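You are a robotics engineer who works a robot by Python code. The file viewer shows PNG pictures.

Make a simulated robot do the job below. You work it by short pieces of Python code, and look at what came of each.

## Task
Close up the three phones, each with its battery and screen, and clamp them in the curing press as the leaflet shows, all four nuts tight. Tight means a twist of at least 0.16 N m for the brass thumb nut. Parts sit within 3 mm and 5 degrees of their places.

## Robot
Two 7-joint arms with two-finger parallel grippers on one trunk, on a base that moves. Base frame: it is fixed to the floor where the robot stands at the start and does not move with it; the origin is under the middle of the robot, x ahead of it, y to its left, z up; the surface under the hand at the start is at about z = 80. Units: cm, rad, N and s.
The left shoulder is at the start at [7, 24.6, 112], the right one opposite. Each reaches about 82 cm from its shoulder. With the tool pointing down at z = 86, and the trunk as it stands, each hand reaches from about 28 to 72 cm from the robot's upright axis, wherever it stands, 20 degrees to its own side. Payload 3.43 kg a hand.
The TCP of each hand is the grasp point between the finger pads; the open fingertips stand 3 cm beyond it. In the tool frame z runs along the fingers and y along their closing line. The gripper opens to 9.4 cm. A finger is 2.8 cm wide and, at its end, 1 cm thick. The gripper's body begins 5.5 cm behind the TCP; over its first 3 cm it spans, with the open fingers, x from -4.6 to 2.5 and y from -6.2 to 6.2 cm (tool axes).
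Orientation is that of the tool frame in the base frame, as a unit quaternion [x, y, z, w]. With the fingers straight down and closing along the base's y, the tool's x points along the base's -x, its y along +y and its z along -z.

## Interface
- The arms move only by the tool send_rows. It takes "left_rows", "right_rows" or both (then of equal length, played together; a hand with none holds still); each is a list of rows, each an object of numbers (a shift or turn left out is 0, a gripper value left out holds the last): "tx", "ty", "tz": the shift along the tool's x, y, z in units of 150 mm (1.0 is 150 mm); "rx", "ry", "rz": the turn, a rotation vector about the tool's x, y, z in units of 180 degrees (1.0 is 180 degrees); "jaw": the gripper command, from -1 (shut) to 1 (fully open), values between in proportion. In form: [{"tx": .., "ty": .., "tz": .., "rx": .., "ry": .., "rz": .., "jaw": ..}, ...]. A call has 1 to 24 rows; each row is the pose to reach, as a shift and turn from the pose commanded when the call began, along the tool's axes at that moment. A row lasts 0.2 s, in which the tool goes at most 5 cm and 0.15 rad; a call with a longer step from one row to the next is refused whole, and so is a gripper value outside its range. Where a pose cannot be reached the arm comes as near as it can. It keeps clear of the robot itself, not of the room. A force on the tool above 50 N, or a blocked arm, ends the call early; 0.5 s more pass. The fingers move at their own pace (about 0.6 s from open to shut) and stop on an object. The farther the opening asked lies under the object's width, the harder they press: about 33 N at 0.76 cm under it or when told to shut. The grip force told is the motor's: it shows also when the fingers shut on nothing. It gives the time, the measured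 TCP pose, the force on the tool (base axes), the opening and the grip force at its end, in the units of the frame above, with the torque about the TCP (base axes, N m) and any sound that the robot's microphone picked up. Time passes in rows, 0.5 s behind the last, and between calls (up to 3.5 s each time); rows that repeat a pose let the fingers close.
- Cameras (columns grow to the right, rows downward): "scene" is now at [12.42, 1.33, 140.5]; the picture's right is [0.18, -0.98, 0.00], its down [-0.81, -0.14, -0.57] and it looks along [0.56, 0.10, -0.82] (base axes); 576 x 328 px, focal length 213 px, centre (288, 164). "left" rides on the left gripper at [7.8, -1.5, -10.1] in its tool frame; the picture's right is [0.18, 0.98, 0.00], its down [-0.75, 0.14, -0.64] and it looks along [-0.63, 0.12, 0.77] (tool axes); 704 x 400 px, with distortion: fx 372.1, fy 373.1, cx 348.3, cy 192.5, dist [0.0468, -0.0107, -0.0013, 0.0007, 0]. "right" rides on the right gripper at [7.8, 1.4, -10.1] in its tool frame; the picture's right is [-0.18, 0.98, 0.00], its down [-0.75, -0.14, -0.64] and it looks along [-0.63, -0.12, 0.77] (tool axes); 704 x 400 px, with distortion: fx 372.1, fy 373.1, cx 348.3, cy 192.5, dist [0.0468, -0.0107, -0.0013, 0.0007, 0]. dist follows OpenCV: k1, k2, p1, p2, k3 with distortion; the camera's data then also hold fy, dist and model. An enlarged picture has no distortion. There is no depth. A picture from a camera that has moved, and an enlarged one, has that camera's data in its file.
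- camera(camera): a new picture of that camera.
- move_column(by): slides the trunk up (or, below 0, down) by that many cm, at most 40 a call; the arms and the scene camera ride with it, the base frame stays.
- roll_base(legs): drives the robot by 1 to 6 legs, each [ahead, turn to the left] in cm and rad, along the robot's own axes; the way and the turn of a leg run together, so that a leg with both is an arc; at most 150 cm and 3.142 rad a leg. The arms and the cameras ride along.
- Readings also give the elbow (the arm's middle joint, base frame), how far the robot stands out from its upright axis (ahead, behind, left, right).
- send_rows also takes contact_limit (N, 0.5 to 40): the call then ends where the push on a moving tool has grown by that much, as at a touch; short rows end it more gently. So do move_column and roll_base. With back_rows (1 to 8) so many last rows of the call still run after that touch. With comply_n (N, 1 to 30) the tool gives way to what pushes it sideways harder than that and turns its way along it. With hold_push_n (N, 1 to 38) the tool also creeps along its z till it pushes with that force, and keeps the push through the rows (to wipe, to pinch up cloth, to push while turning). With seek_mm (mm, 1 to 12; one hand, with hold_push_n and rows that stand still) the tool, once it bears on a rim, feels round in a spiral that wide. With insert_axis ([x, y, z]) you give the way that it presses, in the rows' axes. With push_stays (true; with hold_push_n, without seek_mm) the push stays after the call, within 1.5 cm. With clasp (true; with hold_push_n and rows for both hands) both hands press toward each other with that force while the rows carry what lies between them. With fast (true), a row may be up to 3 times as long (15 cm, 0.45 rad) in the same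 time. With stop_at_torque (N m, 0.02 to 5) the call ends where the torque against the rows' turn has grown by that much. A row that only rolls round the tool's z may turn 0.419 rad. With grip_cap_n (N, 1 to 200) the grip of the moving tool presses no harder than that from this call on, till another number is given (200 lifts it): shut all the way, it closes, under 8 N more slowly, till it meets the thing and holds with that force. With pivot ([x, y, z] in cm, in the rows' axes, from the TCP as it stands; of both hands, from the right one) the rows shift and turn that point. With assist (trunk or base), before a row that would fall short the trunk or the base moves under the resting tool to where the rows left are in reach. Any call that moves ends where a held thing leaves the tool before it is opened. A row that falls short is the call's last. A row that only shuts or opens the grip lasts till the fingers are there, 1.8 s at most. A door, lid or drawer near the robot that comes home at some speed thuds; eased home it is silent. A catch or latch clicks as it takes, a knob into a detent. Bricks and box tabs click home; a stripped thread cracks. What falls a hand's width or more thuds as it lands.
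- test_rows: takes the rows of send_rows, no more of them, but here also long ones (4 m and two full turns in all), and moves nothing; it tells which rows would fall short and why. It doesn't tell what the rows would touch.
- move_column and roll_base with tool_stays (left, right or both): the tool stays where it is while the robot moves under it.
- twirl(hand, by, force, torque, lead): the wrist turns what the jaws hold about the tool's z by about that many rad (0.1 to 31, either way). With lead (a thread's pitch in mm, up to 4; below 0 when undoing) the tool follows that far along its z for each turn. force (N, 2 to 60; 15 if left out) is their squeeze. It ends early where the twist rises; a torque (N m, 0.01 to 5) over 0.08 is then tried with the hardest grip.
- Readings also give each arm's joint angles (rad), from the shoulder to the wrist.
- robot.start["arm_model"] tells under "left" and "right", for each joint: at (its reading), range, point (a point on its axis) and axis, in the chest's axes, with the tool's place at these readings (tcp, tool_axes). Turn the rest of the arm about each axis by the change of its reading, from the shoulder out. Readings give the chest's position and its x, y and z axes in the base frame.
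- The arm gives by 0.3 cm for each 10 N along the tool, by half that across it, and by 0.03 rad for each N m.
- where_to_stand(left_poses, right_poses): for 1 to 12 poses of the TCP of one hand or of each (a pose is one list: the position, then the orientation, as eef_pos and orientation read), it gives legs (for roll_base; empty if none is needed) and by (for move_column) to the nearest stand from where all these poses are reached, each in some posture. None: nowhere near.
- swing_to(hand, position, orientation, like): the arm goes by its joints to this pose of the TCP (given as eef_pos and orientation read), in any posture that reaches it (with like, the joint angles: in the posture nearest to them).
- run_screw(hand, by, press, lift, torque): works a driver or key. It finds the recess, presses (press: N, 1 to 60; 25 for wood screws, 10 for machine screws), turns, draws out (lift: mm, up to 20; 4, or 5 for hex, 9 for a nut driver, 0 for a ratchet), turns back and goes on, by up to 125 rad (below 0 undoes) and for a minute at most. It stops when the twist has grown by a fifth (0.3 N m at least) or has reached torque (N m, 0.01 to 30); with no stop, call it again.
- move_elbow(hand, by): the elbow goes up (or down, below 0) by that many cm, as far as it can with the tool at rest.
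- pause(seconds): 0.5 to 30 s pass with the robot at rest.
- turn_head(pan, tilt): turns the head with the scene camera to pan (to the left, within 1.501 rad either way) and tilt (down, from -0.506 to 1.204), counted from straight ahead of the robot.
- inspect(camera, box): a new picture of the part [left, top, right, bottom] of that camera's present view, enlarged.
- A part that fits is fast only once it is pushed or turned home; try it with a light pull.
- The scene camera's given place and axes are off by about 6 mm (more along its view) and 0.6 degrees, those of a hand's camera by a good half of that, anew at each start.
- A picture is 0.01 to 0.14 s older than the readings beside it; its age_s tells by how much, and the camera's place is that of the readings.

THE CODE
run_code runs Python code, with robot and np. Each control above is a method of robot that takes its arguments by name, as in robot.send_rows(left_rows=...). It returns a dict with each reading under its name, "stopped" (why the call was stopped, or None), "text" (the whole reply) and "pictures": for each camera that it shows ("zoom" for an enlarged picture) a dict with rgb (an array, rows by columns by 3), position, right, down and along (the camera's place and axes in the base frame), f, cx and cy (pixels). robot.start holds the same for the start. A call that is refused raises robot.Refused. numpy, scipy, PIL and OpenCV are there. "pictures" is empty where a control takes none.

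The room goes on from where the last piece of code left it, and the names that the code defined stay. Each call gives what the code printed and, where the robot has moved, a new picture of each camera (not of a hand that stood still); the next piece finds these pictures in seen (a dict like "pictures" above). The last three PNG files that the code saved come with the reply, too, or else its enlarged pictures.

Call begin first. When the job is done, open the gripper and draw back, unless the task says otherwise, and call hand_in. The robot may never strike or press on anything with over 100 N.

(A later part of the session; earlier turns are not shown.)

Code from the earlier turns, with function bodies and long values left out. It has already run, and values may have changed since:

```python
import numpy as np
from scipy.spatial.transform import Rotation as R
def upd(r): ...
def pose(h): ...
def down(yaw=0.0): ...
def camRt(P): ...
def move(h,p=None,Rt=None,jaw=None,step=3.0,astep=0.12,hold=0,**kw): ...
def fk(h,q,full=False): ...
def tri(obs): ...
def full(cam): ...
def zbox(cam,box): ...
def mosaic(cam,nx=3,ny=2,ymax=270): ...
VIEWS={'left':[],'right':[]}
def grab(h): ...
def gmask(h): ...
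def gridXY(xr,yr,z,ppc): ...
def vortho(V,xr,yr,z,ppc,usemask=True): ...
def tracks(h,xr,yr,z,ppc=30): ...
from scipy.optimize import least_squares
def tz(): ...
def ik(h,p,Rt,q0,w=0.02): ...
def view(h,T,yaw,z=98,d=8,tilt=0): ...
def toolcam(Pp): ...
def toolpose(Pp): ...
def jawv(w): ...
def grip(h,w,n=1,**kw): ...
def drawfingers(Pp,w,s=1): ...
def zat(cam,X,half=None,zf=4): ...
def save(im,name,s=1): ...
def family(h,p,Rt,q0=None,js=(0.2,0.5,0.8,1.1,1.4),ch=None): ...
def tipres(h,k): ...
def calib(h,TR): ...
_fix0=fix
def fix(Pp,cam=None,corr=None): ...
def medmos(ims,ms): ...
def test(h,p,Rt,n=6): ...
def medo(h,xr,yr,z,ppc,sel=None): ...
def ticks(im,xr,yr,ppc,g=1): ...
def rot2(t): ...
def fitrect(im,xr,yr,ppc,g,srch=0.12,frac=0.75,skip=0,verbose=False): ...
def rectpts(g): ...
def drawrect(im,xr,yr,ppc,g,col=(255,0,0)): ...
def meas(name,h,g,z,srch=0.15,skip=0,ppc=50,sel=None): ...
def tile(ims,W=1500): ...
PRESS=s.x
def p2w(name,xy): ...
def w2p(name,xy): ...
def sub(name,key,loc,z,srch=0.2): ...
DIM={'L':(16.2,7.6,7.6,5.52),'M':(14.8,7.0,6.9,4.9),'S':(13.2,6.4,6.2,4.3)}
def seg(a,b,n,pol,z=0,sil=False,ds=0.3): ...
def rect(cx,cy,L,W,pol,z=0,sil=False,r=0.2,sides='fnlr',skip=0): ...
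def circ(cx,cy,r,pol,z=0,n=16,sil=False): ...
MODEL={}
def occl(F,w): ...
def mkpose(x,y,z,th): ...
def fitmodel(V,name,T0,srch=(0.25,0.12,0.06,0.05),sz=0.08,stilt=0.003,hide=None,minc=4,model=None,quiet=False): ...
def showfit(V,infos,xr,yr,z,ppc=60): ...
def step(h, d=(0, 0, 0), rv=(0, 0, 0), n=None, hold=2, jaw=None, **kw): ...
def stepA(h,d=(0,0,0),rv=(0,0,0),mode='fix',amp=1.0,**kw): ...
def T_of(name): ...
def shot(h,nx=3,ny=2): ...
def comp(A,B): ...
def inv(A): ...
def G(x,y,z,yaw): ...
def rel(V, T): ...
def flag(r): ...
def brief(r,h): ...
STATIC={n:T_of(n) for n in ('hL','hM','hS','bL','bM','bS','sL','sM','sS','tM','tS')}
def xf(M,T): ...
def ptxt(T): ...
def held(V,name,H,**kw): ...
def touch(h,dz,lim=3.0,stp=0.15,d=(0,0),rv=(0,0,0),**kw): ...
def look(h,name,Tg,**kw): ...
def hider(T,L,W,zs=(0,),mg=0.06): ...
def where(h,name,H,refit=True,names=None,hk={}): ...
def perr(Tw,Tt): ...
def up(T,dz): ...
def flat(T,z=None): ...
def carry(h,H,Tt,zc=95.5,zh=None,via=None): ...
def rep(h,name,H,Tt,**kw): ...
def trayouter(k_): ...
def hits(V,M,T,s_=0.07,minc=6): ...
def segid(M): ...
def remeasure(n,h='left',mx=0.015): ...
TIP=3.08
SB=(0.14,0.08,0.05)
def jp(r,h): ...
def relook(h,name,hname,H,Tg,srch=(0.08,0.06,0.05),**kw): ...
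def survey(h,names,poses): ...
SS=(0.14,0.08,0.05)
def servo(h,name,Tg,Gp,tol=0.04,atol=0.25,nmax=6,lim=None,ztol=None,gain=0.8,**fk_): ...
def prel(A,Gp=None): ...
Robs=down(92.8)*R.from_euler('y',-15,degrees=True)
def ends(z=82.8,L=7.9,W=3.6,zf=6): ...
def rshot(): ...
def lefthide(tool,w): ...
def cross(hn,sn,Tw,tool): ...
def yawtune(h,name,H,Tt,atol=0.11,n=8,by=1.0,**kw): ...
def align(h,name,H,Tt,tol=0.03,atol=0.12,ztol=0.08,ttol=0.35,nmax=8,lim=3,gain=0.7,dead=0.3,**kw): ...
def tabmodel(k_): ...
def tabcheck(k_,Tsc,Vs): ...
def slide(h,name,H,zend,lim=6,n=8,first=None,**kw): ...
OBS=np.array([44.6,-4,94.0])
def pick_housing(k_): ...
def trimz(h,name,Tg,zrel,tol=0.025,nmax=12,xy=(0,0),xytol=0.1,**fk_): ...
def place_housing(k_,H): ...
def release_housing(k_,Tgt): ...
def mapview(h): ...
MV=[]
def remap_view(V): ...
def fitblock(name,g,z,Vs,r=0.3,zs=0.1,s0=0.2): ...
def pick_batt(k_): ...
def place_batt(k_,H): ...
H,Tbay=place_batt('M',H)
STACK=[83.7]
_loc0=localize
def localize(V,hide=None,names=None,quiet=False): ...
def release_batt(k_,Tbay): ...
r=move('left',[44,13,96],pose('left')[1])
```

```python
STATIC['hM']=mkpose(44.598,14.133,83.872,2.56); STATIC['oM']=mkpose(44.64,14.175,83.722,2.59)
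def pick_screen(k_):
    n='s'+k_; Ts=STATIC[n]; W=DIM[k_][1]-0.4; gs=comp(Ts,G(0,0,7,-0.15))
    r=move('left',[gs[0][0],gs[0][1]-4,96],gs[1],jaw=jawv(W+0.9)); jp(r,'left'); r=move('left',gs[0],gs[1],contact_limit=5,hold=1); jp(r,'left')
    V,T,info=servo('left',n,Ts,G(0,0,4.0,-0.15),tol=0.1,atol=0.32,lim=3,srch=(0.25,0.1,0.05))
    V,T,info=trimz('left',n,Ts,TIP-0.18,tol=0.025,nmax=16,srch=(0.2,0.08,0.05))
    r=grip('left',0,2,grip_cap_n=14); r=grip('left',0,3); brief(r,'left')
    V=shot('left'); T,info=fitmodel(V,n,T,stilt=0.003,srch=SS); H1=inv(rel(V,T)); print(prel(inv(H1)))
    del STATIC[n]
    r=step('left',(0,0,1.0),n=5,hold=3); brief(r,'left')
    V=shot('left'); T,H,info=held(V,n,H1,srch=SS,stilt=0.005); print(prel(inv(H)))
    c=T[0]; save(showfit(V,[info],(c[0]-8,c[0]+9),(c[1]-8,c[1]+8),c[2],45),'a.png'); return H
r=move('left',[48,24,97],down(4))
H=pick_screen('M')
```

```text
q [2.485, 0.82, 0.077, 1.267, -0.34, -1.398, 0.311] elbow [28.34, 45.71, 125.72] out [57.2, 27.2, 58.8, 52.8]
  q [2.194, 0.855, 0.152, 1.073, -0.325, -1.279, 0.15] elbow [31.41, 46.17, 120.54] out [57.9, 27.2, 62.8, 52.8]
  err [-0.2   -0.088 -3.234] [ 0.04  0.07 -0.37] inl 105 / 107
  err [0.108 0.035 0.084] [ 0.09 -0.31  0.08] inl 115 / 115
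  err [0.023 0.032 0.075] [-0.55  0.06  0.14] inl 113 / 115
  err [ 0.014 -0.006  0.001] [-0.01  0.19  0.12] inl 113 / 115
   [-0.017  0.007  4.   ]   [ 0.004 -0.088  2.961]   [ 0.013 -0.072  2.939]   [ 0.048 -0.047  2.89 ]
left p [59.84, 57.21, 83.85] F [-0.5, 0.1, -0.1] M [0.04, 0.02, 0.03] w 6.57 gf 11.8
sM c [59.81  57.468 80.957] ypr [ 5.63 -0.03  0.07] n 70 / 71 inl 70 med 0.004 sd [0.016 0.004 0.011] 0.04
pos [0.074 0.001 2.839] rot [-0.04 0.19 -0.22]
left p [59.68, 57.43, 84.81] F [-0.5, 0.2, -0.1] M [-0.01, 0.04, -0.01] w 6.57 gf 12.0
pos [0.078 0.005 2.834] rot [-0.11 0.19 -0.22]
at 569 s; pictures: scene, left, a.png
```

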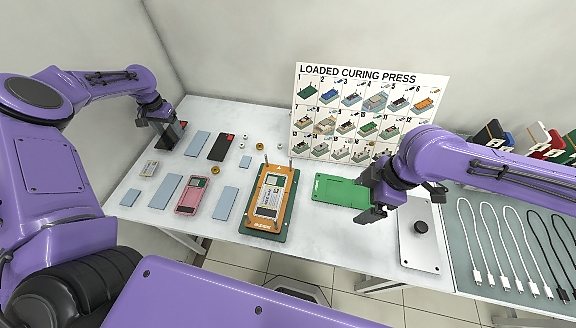

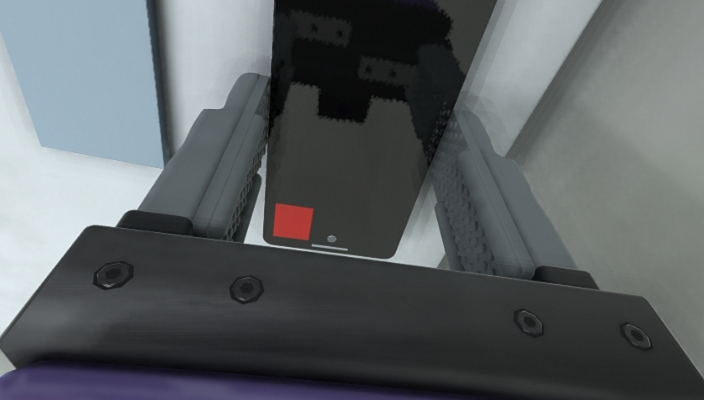

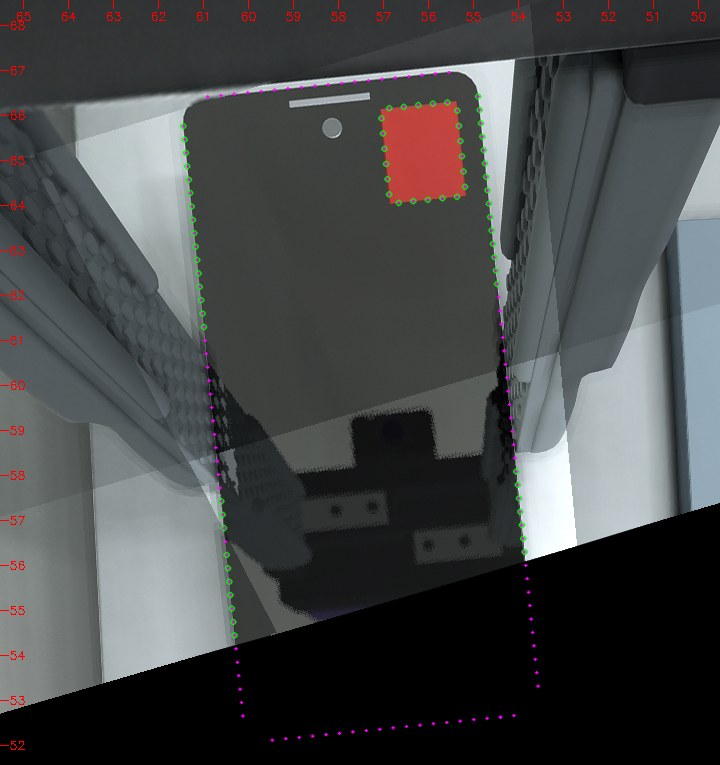

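```python
def hover_screen(k_,H):
    n='s'+k_; Tsc=up(STATIC['h'+k_],0.28)
    p,Rt=pose('left'); r=move('left',[p[0],p[1]-1,95.3],Rt,step=1.5)
    tg=comp(Tsc,inv(H)); r=move('left',[48,24,95.3],tg[1],step=1.8); r=move('left',[tg[0][0],tg[0][1],95.0],tg[1],step=1.5,hold=1); jp(r,'left')
    V,tool,Tw,H=align('left',n,H,up(Tsc,91.7-Tsc[0][2]),tol=0.15,atol=0.5,ztol=0.4,ttol=0.6,refit=False)
    r=touch('left',Tw[0][2]-Tsc[0][2]-2.0,3,0.4)
    V,tool,Tw,H=align('left',n,H,up(Tsc,1.2),tol=0.08,atol=0.3,ztol=0.15,ttol=0.5,refit=False)
    T,H2,info=held(V,n,H,srch=(0.06,0.05),stilt=0.005); print(prel(inv(H2)))
    return V,tool,Tw,Tsc
V,tool,Tw,Tsc=hover_screen('M',H)
r=move('right',[45.0,-3,93.3],Robs,hold=2,contact_limit=6)
V,tool,Tw,H=where('left','sM',H,refit=False)
ZOBS=84.4
Vr,inf=cross('hM','sM',Tw,tool); print('left says',ptxt(Tw),ptxt(STATIC['hM']))
save(showfit(Vr,inf,(33,57),(7,22),83.87,45),'a.png'); save(ends(84.3,7.2,3.3),'b.png')
```

```text
q [2.772, 0.257, 0.456, 2.248, -0.354, -0.864, 1.075] elbow [26.43, 30.43, 136.9] out [44.0, 27.2, 37.4, 52.9]
  off [-0.08   0.039  0.488] [ 0.17 -0.27 -0.17] map 179
  off [ 0.076 -0.004  0.061] [ 0.09 -0.22 -0.23] map 172
  H pos [0.078 0.005 2.834] rot [-0.11 0.19 -0.22]
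left p [44.58, 14.06, 89.0] F [0.6, -1.0, -0.6] M [0.02, -0.01, 0.05] w 6.57 gf 11.9
  off [-0.064  0.038  0.792] [ 0.02 -0.14 -0.26] map 145
  off [ 0.031  0.034 -0.025] [ 0.01 -0.12 -0.21] map 118
  H pos [0.078 0.005 2.834] rot [-0.11 0.19 -0.22]
pos [0.068 0.004 2.848] rot [-0.11 0.25 -0.21]
hM c [44.802 14.154 83.836] ypr [2.56 0.09 0.04] n 48 / 56 inl 48 med 0.0 sd [0.005 0.013 0.008] 0.08
sM c [44.819 14.199 85.314] ypr [ 2.33 -0.01  0.02] n 90 / 90 inl 90 med 0.002 sd [0.003 0.012 0.005] 0.08
housing [44.595 14.15  83.876] ypr [ 2.59  0.   -0.  ] screen [44.609 14.195 85.353] ypr [ 2.36 -0.1  -0.02] rel [array([0.017, 0.044, 1.478]), array([-0.017, -0.101, -0.229])]
left says [44.62  14.176 85.349] ypr [ 2.31 -0.16  0.01] [44.598 14.133 83.872] ypr [2.56 0.   0.  ]
at 586 s; pictures: scene, right, left, a.png, b.png
```

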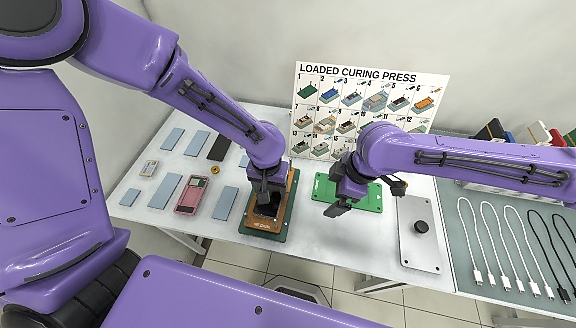

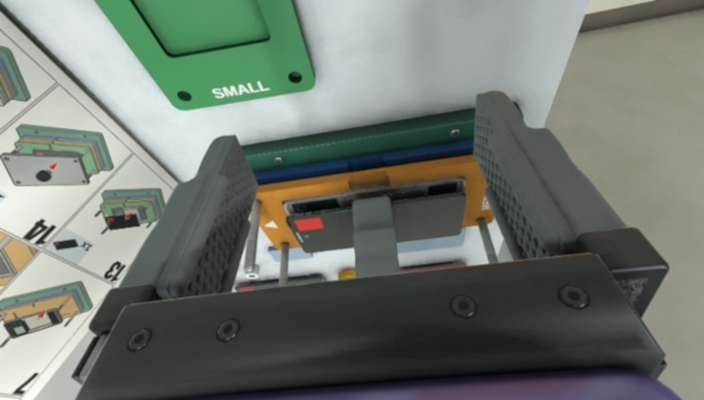

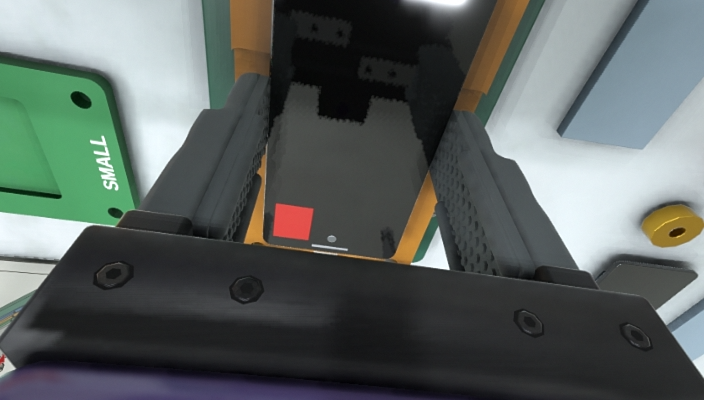

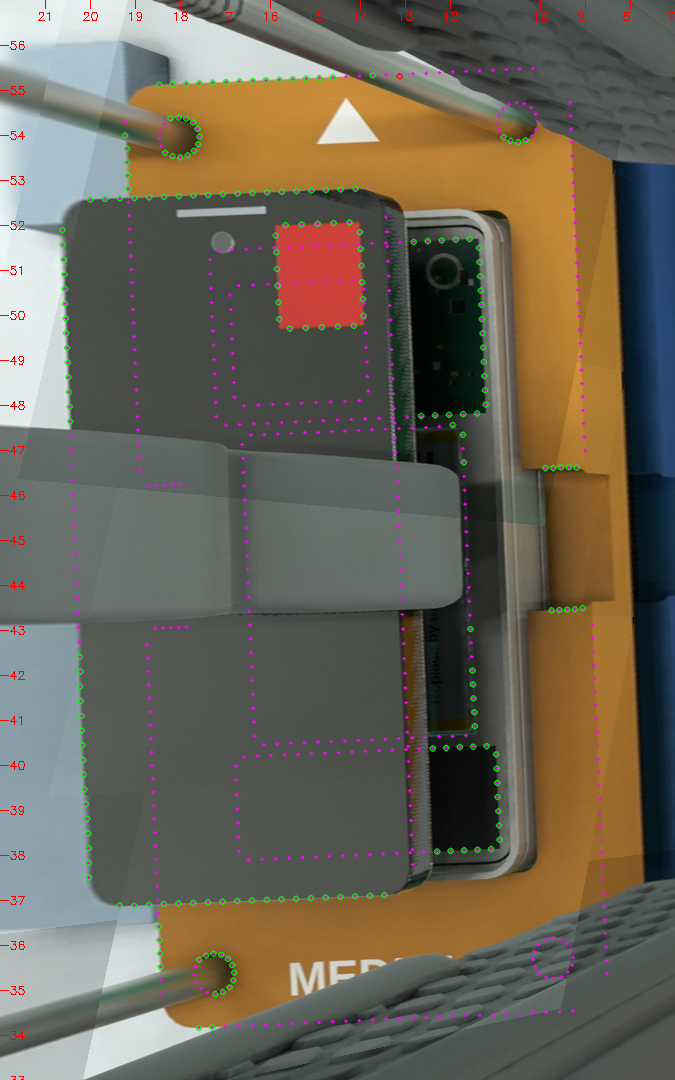

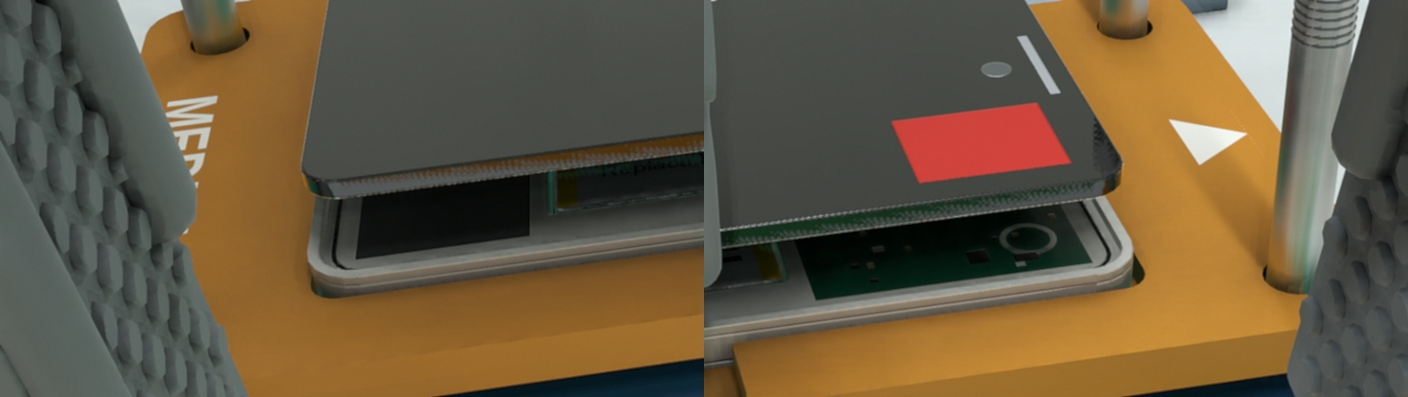

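```python
V,tool,Tw,H=align('left','sM',H,up(Tsc,0.3),tol=0.022,atol=0.28,ztol=0.08,ttol=0.35,nmax=14,refit=False)
r=touch('left',0.45,2.0,0.03)
V,tool,Tw,H=rep('left','sM',H,Tsc,refit=False)
save(ends(84.1,7.2,3.3),'a.png')
```

```text
off [0.024 0.042 0.896] [ 0.01 -0.16 -0.25] map 124
  off [-0.027 -0.06  -0.074] [ 0.02 -0.13 -0.25] map 106
  off [0.039 0.041 0.031] [ 0.01 -0.13 -0.23] map 110
  off [-0.027 -0.089  0.107] [ 0.03 -0.15 -0.26] map 111
  off [-0.02   0.015 -0.046] [ 0.01 -0.12 -0.23] map 110
  H pos [0.078 0.005 2.834] rot [-0.11 0.19 -0.22]
STOPPED: stopped in row 8 (left hand): the force on the tool changed by as much as was asked; the commanded pose now li
left p [44.72, 14.07, 87.12] F [0.7, 0.7, -1.1] M [0.01, 0.02, 0.04] w 6.57 gf 12.6
  off [0.022 0.004 0.135] [ 0.03 -0.15 -0.24] | H pos [0.078 0.005 2.834] rot [-0.11 0.19 -0.22] | map 106
at 592 s; pictures: scene, left, a.png
```

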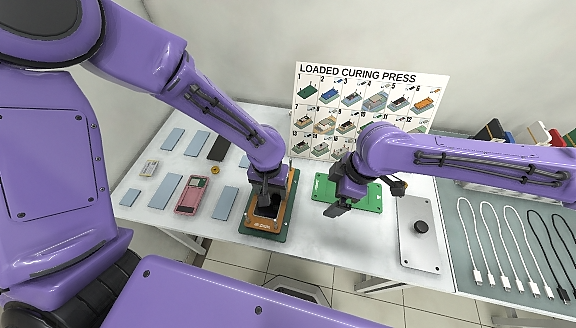

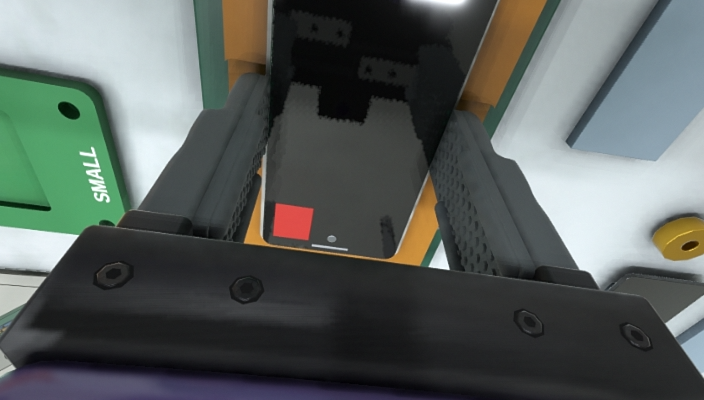

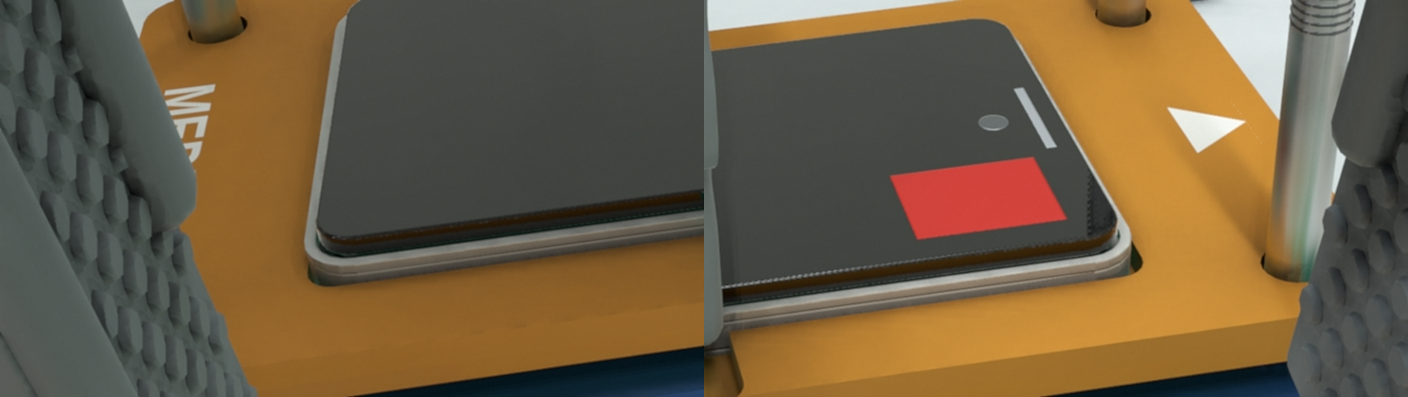

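```python
r=step('left',(0,0,-0.07),n=2,hold=3); brief(r,'left')
V,tool,Tw,H=rep('left','sM',H,Tsc,refit=False)
e,a=perr(Tw,Tsc)
if abs(e[0])<0.06 and abs(e[1])<0.04 and e[2]<0.14:
    r=grip('left',7.3,3); brief(r,'left')
    r=step('left',(0,0,2.5),n=5,contact_limit=4)
    r=move('left',[42,15,96],down(PRESS[2]),jaw=1,hold=2)
    ThM=STATIC.pop('hM'); V=shot('left'); Vr=rshot(); tabcheck('M',Tsc,[V,Vr])
save(ends(84.1,7.2,3.3),'a.png')
```

```text
left p [44.72, 14.06, 87.09] F [-1.1, 1.1, 3.0] M [0.02, 0.0, 0.0] w 6.57 gf 11.9
  off [ 0.028 -0.001  0.113] [ 0.06 -0.18 -0.24] | H pos [0.078 0.005 2.834] rot [-0.11 0.19 -0.22] | map 106
left p [44.63, 14.08, 87.07] F [0.3, -0.4, -0.6] M [-0.01, -0.01, 0.0] w 7.35 gf 0.0
tab off its seat by [0.017 0.075 0.016]
at 597 s; pictures: scene, left, a.png
```

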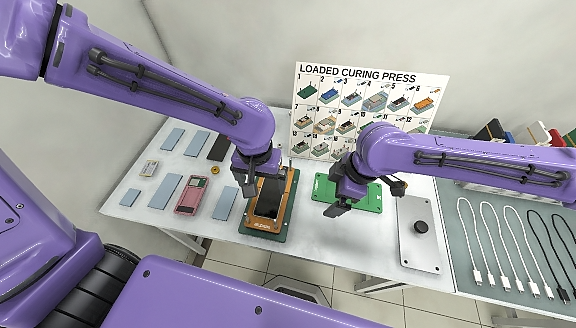

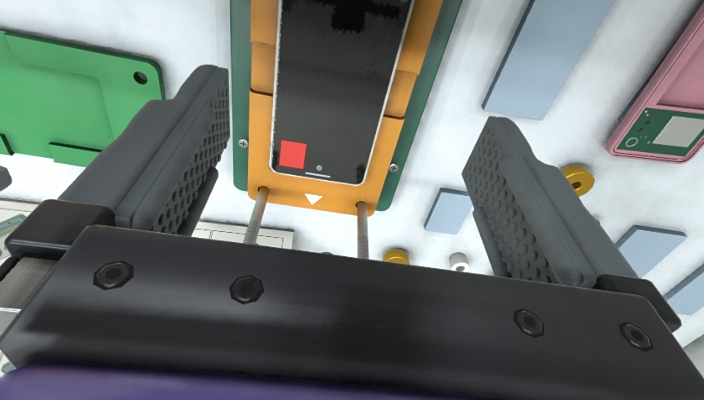

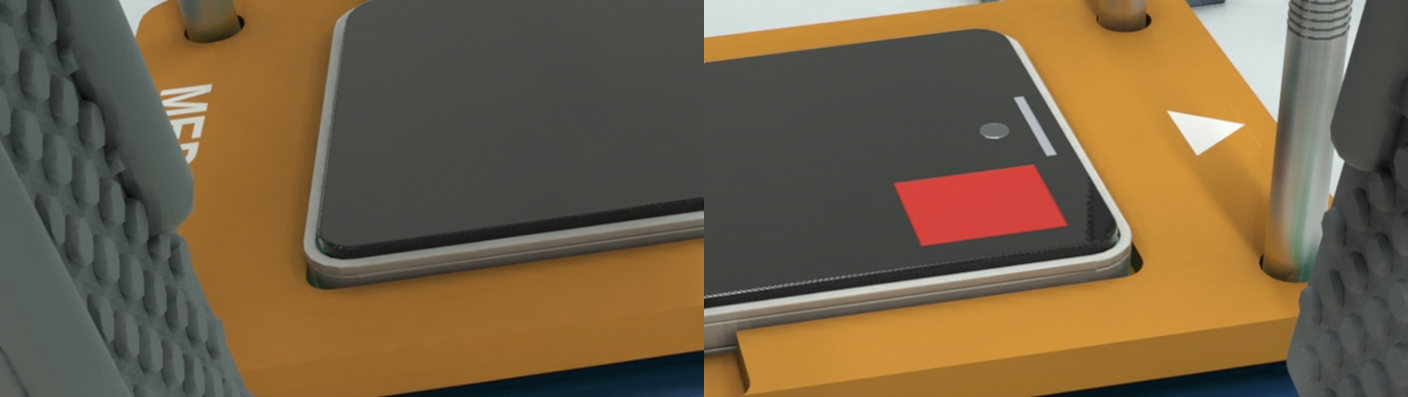

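```python
V,TsM,i2=look('left','sM',Tsc,stilt=0.02,sz=0.1,srch=(0.08,0.06,0.05)); print([a.round(3) for a in perr(TsM,ThM)])
a=showfit(V,[i2],(40,56),(8,21),84.15,50); save(a,'a.png')
r=move('left',[45,24,96],down(-40)); r=move('left',[45.5,28,92.5],down(-87.2)*R.from_euler('y',-15,degrees=True),hold=2,contact_limit=6); jp(r,'left')
def endsL(z,L,W,zf=6):
    Tp=mkpose(PRESS[0],PRESS[1],z,PRESS[2])
    return np.hstack([zat('left',Tp[0]+Tp[1].apply([sx*(L-1.0),W-1.2,0]),zf=zf)['rgb'][::-1,::-1] for sx in (1,-1)])
save(endsL(84.1,7.2,3.3),'b.png')
```

```text
sM [44.435 14.153 84.354] ypr [ 2.72 -0.29 -0.16] inl (np.int64(99), np.int64(117), array([0.019, 0.003, 0.012])) map 386
[array([-0.162,  0.027,  0.482]), array([-0.161, -0.29 ,  0.157])]
  q [2.896, 1.25, 0.127, 2.257, -0.838, -1.293, -0.517] elbow [19.14, 52.0, 120.02] out [44.8, 27.2, 59.7, 46.8]
at 601 s; pictures: scene, left, a.png, b.png
```

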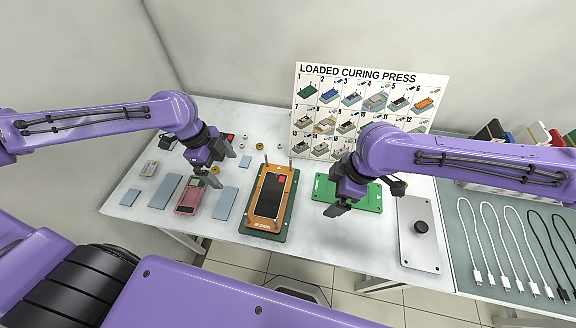

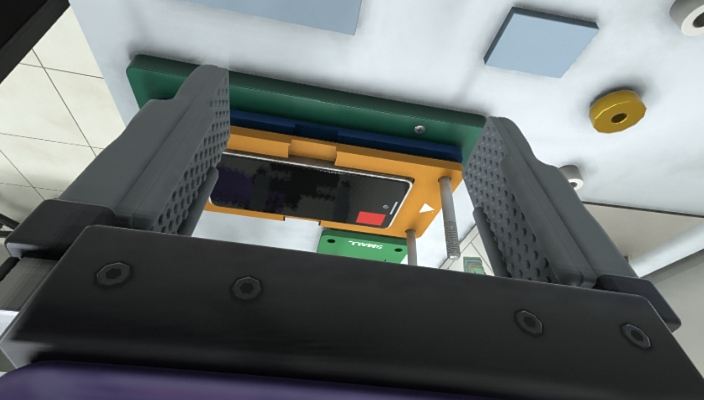

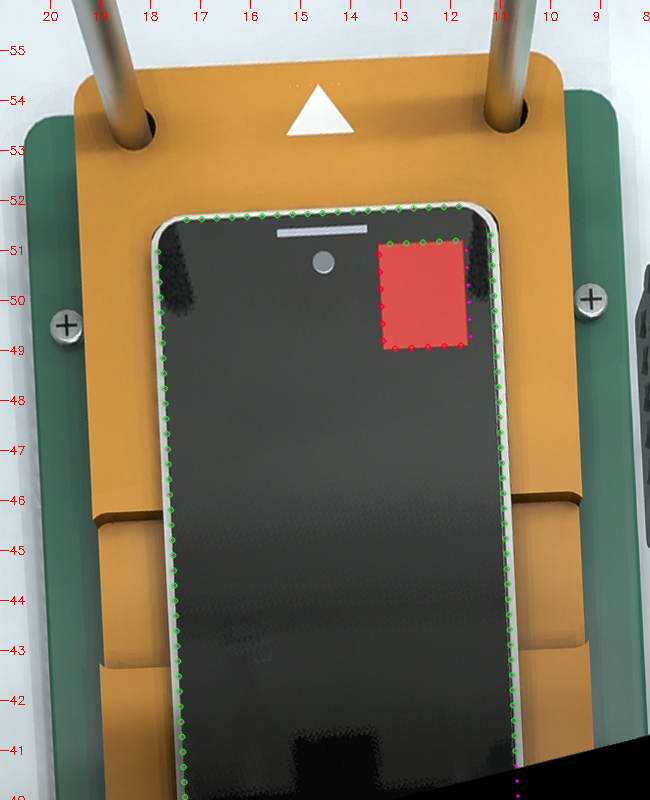

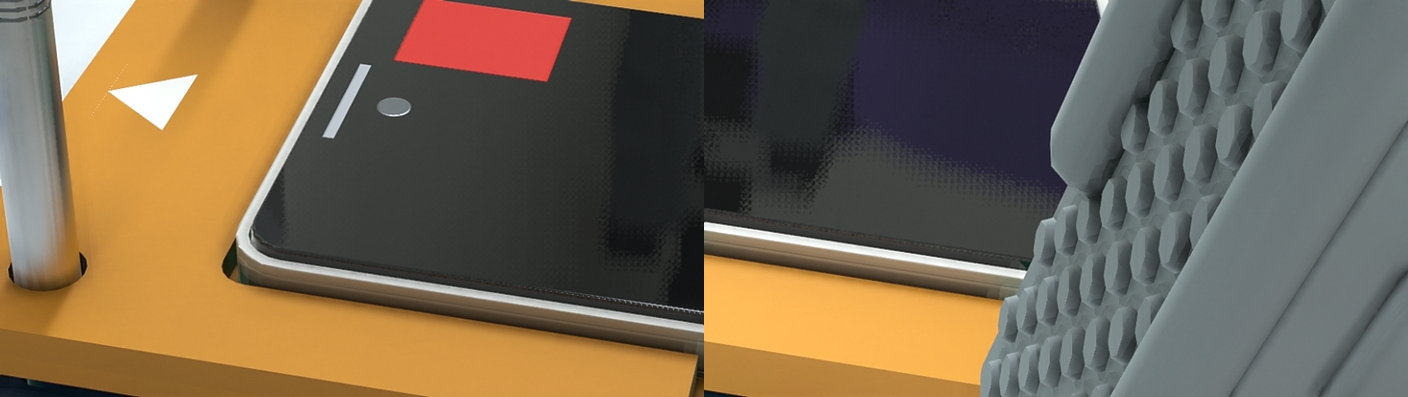

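```python
LOBS=down(-87.2)*R.from_euler('y',-15,degrees=True)
r=move('left',[47,33,100],LOBS); jp(r,'left')
Tt=STATIC['tS']; gp=comp(Tt,G(3.5,-4.125,6,0))
r=move('right',[47,-10,98],down(60)); r=move('right',[48,-11,97],down(0)); jp(r,'right')
test('right',gp[0]+[0,0,6],gp[1])
r=move('right',gp[0]+[0,0,6],gp[1],jaw=jawv(2.6)); jp(r,'right')
r=move('right',gp[0],gp[1],hold=1,contact_limit=6); jp(r,'right')
V,T,info=servo('right','tS',Tt,G(3.5,-4.125,3.5,0),tol=0.09,atol=0.35,lim=4)
r=touch('right',1.2,3,0.05)
V=shot('right'); T,info=fitmodel(V,'tS',Tt); print(prel(rel(V,T)))
save(showfit(V,[info],(43,61),(-21,-3),80.88,45),'a.png')
```

```text
q [2.908, 1.494, 0.403, 2.11, -0.62, -1.845, -0.36] elbow [17.32, 53.25, 114.1] out [46.5, 27.2, 60.3, 46.8]
  q [2.386, 0.562, 0.866, 2.079, -0.654, -1.332, 1.522] elbow [33.11, -38.07, 129.11] out [46.6, 27.2, 60.3, 45.7]
every row is in reach
  q [2.546, 0.255, 0.545, 2.054, -0.469, -0.929, 2.677] elbow [32.03, -30.35, 133.7] out [48.0, 27.2, 60.3, 37.3]
  q [2.433, 0.143, 0.471, 2.042, -0.559, -0.714, 2.641] elbow [34.97, -27.67, 132.11] out [47.9, 27.2, 60.3, 33.9]
  err [-0.102  0.011 -2.496] [-0.18  0.15 -0.28] inl 153 / 154
  err [ 0.068  0.024 -0.007] [-0.14  0.07  0.25] inl 163 / 164
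STOPPED: stopped in row 19 (right hand): the force on the tool changed by as much as was asked; the commanded pose now 
right p [48.87, -11.47, 83.55] F [0.7, -0.2, 0.7] M [-0.01, -0.03, -0.02] w 2.58 gf 0.0
tS c [52.94  -7.681 80.927] ypr [-8.759e+01 -6.000e-02 -5.000e-02] n 161 / 167 inl 157 med 0.0 sd [0.004 0.004 0.008] 0.03
pos [3.475 -4.262 2.668] rot [0.11 0.11 -0.27]
at 618 s; pictures: scene, right, left, a.png
```

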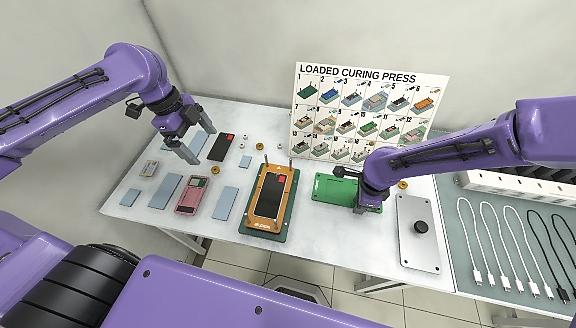

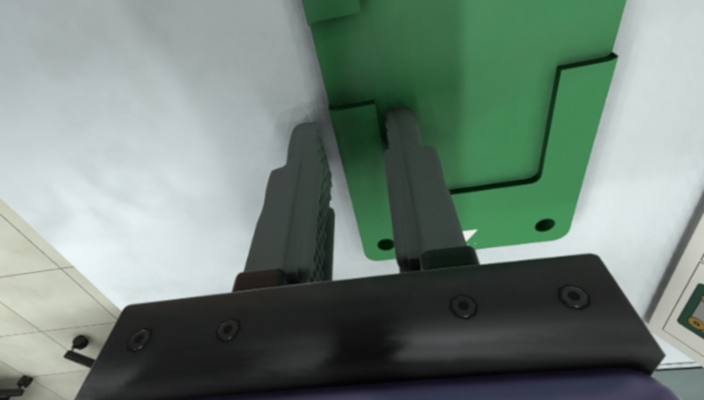

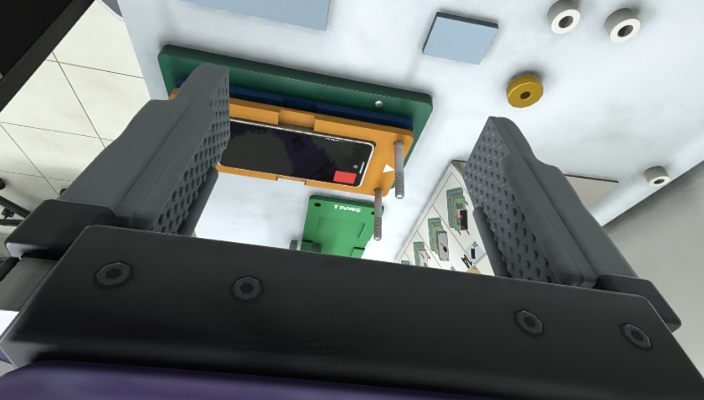

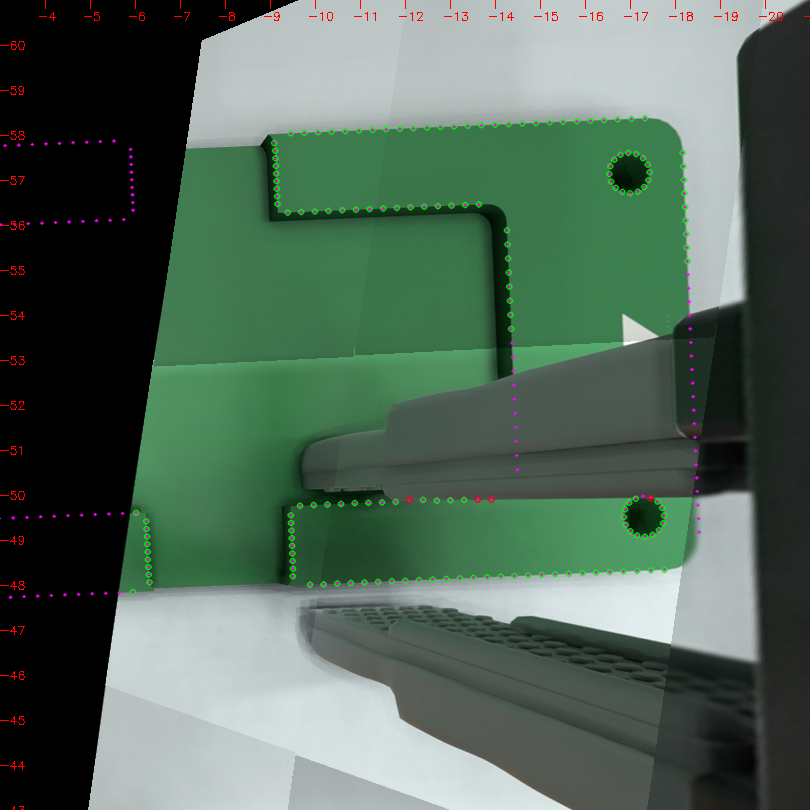

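```python
r=grip('right',0,5,grip_cap_n=200); brief(r,'right')
V=shot('right'); T,info=fitmodel(V,'tS',T); H=inv(rel(V,T)); del STATIC['tS']
r=step('right',(0,0,1.5),n=5,hold=3); brief(r,'right')
V=shot('right'); T,H,info=held(V,'tS',H,stilt=0.03); print(prel(inv(H)))
p,Rt=pose('right'); r=move('right',[p[0],p[1],95.5],Rt,step=1.5)
TP=mkpose(PRESS[0]+0.015,PRESS[1],92.5,PRESS[2]); tg=comp(TP,inv(H))
r=move('right',[48.3,-8,95.5],tg[1],astep=0.08); jp(r,'right')
r=move('right',[tg[0][0],tg[0][1],95.5],tg[1],step=1.5,hold=1,contact_limit=6); jp(r,'right')
def readpose(h,V):
    a=toolpose(V['full']); b=pose(h); return (a[0]+b[0])/2,a[1]
def lcheck(name,Tw,model=None):
    Vl=shot('left'); hd=hider(Tw,21.2,10,(0,-1.0)); tl,Tm,i0=localize(Vl,hd,quiet=True)
    T,i1=fitmodel(Vl,name,comp(Tm,Tw),srch=(0.3,0.12,0.06,0.05),sz=0.1,stilt=0.004,quiet=True); Tl=comp(inv(Tm),T)
    print('  left sees',ptxt(Tl),'inl',int((np.abs(i1['e'])<0.025).sum()),int(i1['ok'].sum()),'map',int((np.abs(i0['e'])<0.025).sum()),i0['sd'][:3].round(3)); return Vl,Tl,[i0,i1]
V=shot('right'); T,H,info=held(V,'tS',H); Tw=comp(readpose('right',V),H); print('right says',ptxt(Tw))
r=step('right',up(TP,-1.35)[0]-Tw[0],contact_limit=3)
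V=shot('right'); T,H,info=held(V,'tS',H); Tw=comp(readpose('right',V),H); print('right says',ptxt(Tw))
Vl,Tl,inf=lcheck('tS',Tw)
save(showfit(Vl,inf,(32,60),(5,30),91.1,35),'a.png')
```

```text
right p [48.91, -11.46, 83.55] F [0.4, 0.2, 1.3] M [0.06, 0.0, -0.04] w 1.71 gf 32.8
tS c [52.851 -7.688 80.923] ypr [-8.784e+01 -8.000e-02 -2.000e-02] n 127 / 131 inl 127 med 0.0 sd [0.006 0.005 0.01 ] 0.04
right p [48.83, -11.36, 85.13] F [0.4, -0.1, -1.0] M [-0.08, 0.04, 0.01] w 1.71 gf 32.9
pos [3.477 -4.126 2.677] rot [0.06 0.19 -0.06]
  q [2.351, 0.44, 0.871, 2.03, -0.661, -1.251, 1.478] elbow [34.93, -34.93, 129.42] out [46.8, 27.2, 60.3, 42.3]
  q [2.194, -0.11, 1.054, 1.531, -0.463, -1.328, 1.623] elbow [38.03, -18.59, 127.25] out [46.8, 27.2, 60.3, 30.9]
right says [44.58  14.376 92.858] ypr [ 2.62  0.24 -0.19]
right says [44.808 14.095 91.124] ypr [ 2.58  0.18 -0.08]
  left sees [44.771 14.119 91.171] ypr [ 2.58  0.22 -0.14] inl 135 153 map 115 [0.013 0.011 0.022]
at 637 s; pictures: scene, right, a.png
```

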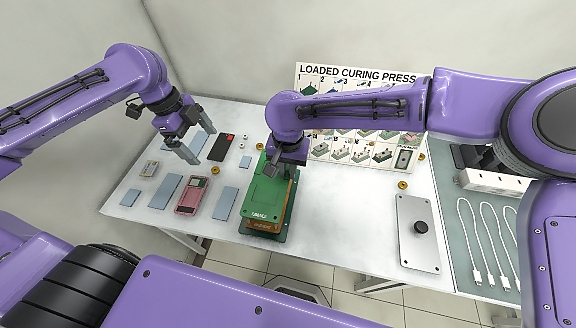

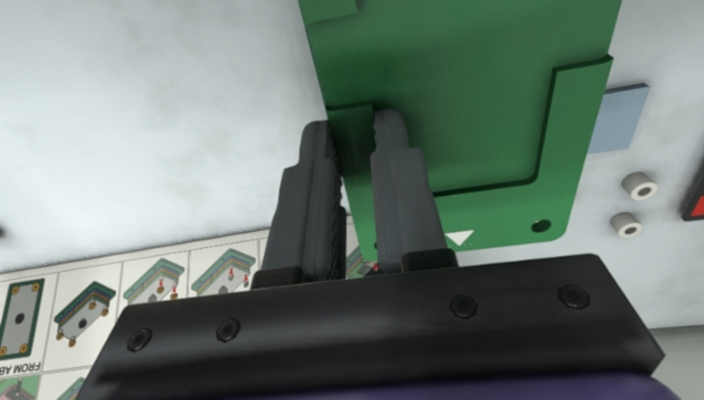

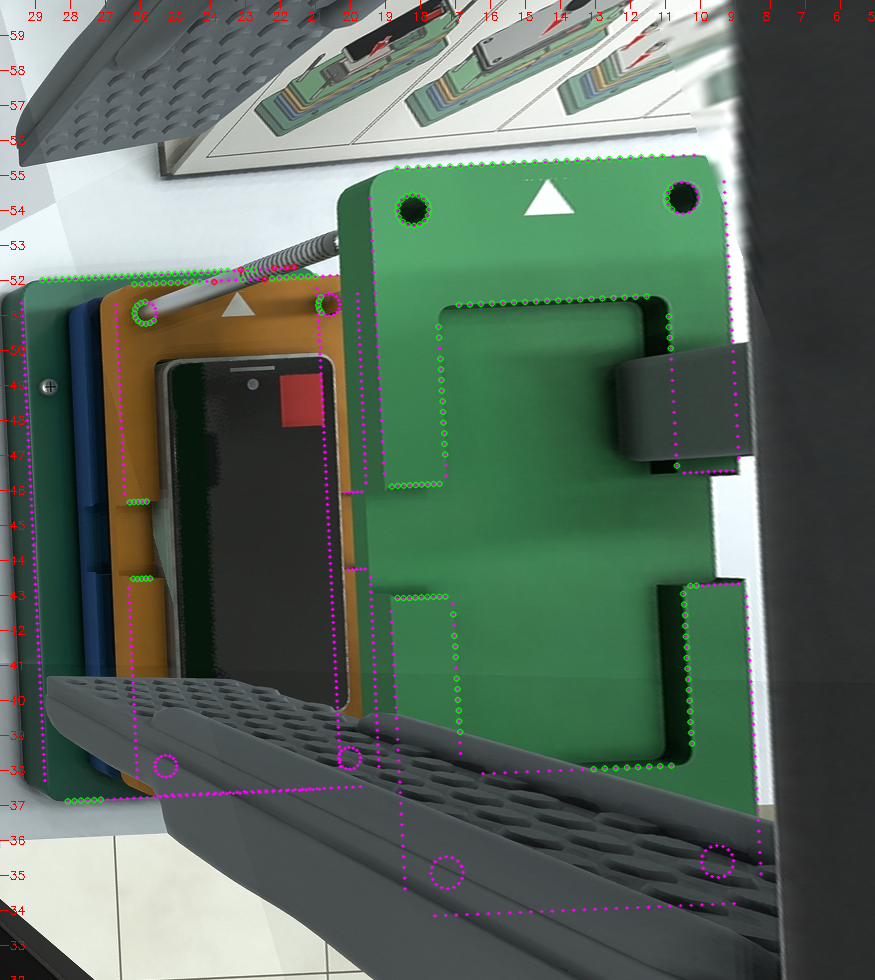

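```python
PC=np.array([PRESS[0]+0.01,PRESS[1]])
def obs_align(name,Tl,z,tol=0.05,n=6):
    for it in range(n):
        d=np.r_[PC-Tl[0][:2],z-Tl[0][2]]
        if np.abs(d[:2]).max()<tol: break
        r=step('right',d*0.75,contact_limit=3); Vl,Tl,inf=lcheck(name,(Tl[0]+d*0.75,Tl[1]))
    return Tl
def obs_slide(name,Tl,zend,first=True):
    for it in range(8):
        dz=Tl[0][2]-zend
        if dz<0.15: break
        f=(it==0 and first); z0=pose('right')[0][2]
        r=touch('right',min(dz,1.9 if f else 2.5),3.5 if f else 6,0.08 if f else 0.18,d=(PC-Tl[0][:2])*0.6)
        Vl,Tl,inf=lcheck(name,up(Tl,pose('right')[0][2]-z0))
        if r['stopped'] and Tl[0][2]>90.2: print('stopped on the tips'); break
    return Tl
Tl=obs_align('tS',Tl,91.1)
Tl=obs_slide('tS',Tl,85.6)
save(zat('scene',[44.6,14,86],zf=3),'b.png',2)
```

```text
left sees [44.728 14.25  91.113] ypr [ 2.64  0.19 -0.16] inl 136 159 map 114 [0.014 0.011 0.025]
  left sees [44.664 14.233 91.052] ypr [ 2.6   0.18 -0.2 ] inl 141 161 map 111 [0.014 0.012 0.026]
right p [48.36, 10.14, 91.85] F [-0.3, -1.2, -2.0] M [-0.09, 0.04, 0.1] w 1.71 gf 32.6
  left sees [44.69  14.258 89.14 ] ypr [ 2.77  0.27 -0.18] inl 186 225 map 98 [0.016 0.013 0.027]
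right p [48.46, 10.16, 89.44] F [-0.5, -0.4, -1.0] M [-0.05, 0.03, -0.01] w 1.71 gf 33.4
  left sees [44.697 14.228 86.689] ypr [ 2.74  0.29 -0.2 ] inl 178 221 map 72 [0.026 0.016 0.028]
right p [48.48, 10.1, 88.29] F [-0.4, 0.2, -1.5] M [-0.06, -0.05, 0.04] w 1.71 gf 32.7
  left sees [44.706 14.21  85.573] ypr [ 2.82  0.28 -0.21] inl 171 219 map 56 [0.038 0.019 0.028]
at 649 s; pictures: scene, right, b.png
```

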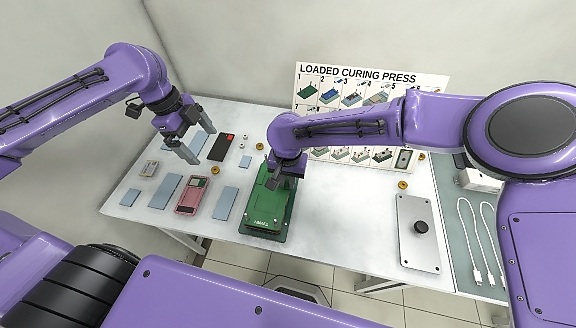

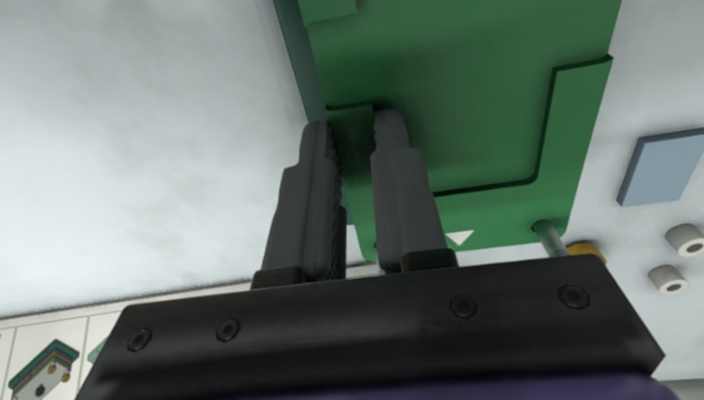

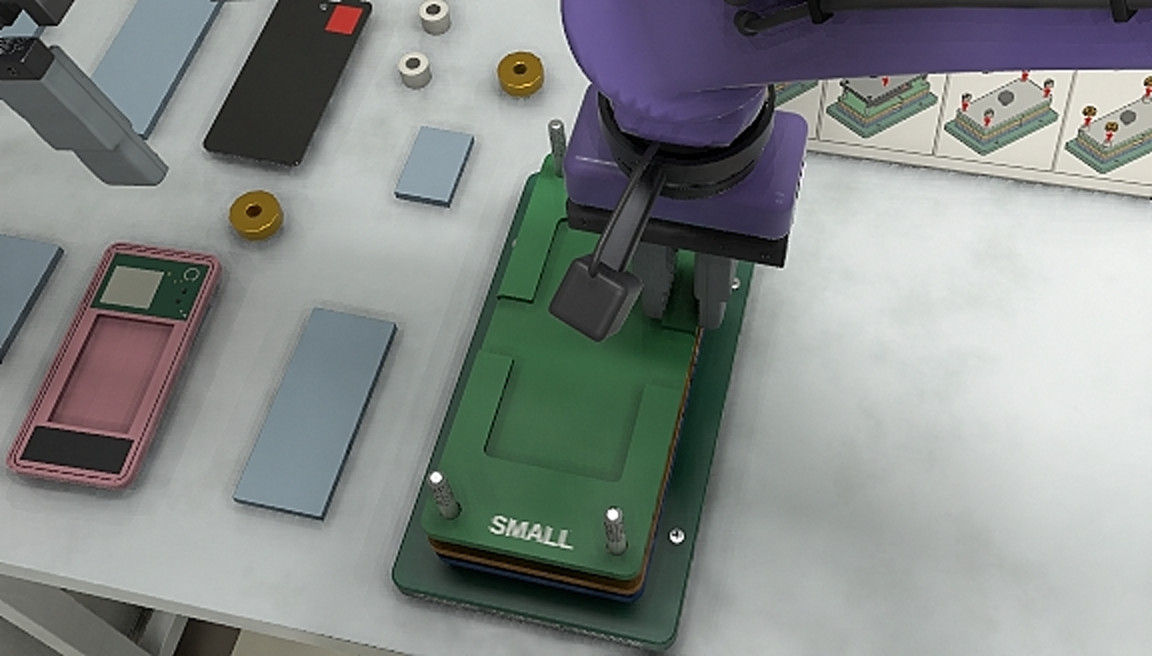

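```python
r=touch('right',0.8,3.5,0.05)
r=grip('right',2.7,3); brief(r,'right')
r=step('right',(0,0,3),n=4,contact_limit=4); r=step('right',(0,0,7))
r=move('right',[45.5,-9,98],down(60),jaw=1); r=move('right',OBS+[0,-6,2.5],Robs,hold=1,contact_limit=6); jp(r,'right')
del STATIC['oM']; STACK[0]=85.13; STATIC['tS']=mkpose(PRESS[0]+0.03,PRESS[1],85.14,PRESS[2])
r=move('left',[46,26,99],down(0)); r=upd(robot.move_elbow(hand='left',by=18)); jp(r,'left')
V=survey('left',['tS'],[(42,18,97.5,3),(40,17,97,3)])
V,Tw,info=look('left','tS',STATIC['tS'],stilt=0.02,srch=(0.08,0.05))
save(showfit(V,[info],(33,58),(5,24),85.14,40),'a.png')
```

```text
STOPPED: stopped in row 12 (right hand): the force on the tool changed by as much as was asked; the commanded pose now 
right p [48.28, 10.18, 88.01] F [-0.4, -0.2, -1.4] M [-0.06, -0.1, 0.05] w 1.71 gf 33.4
right p [48.29, 10.2, 88.0] F [-0.1, -0.3, -0.1] M [0.0, 0.01, -0.01] w 2.69 gf 0.1
  q [2.0, 0.908, 1.246, 2.241, -0.859, -1.401, 0.037] elbow [32.68, -45.61, 119.08] out [46.4, 27.2, 60.2, 52.8]
  q [2.957, 0.661, 0.204, 2.246, -0.513, -1.185, 0.965] elbow [20.78, 41.8, 133.94] out [45.0, 27.2, 49.6, 52.7]
tS [44.717 14.173 85.137] ypr [ 2.75 -0.01 -0.03] 165 176 sd [0.006 0.002 0.011] 0.02 map 227
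tS [44.714 14.174 85.138] ypr [ 2.74 -0.02 -0.02] 207 222 sd [0.006 0.002 0.008] 0.01 map 259
-> tS [44.716 14.173 85.137] ypr [2.75 0.   0.  ]
tS [44.715 14.174 85.138] ypr [ 2.74 -0.02 -0.04] inl (np.int64(208), np.int64(222), array([0.006, 0.002, 0.008])) map 257
at 667 s; pictures: scene, right, left, a.png
```

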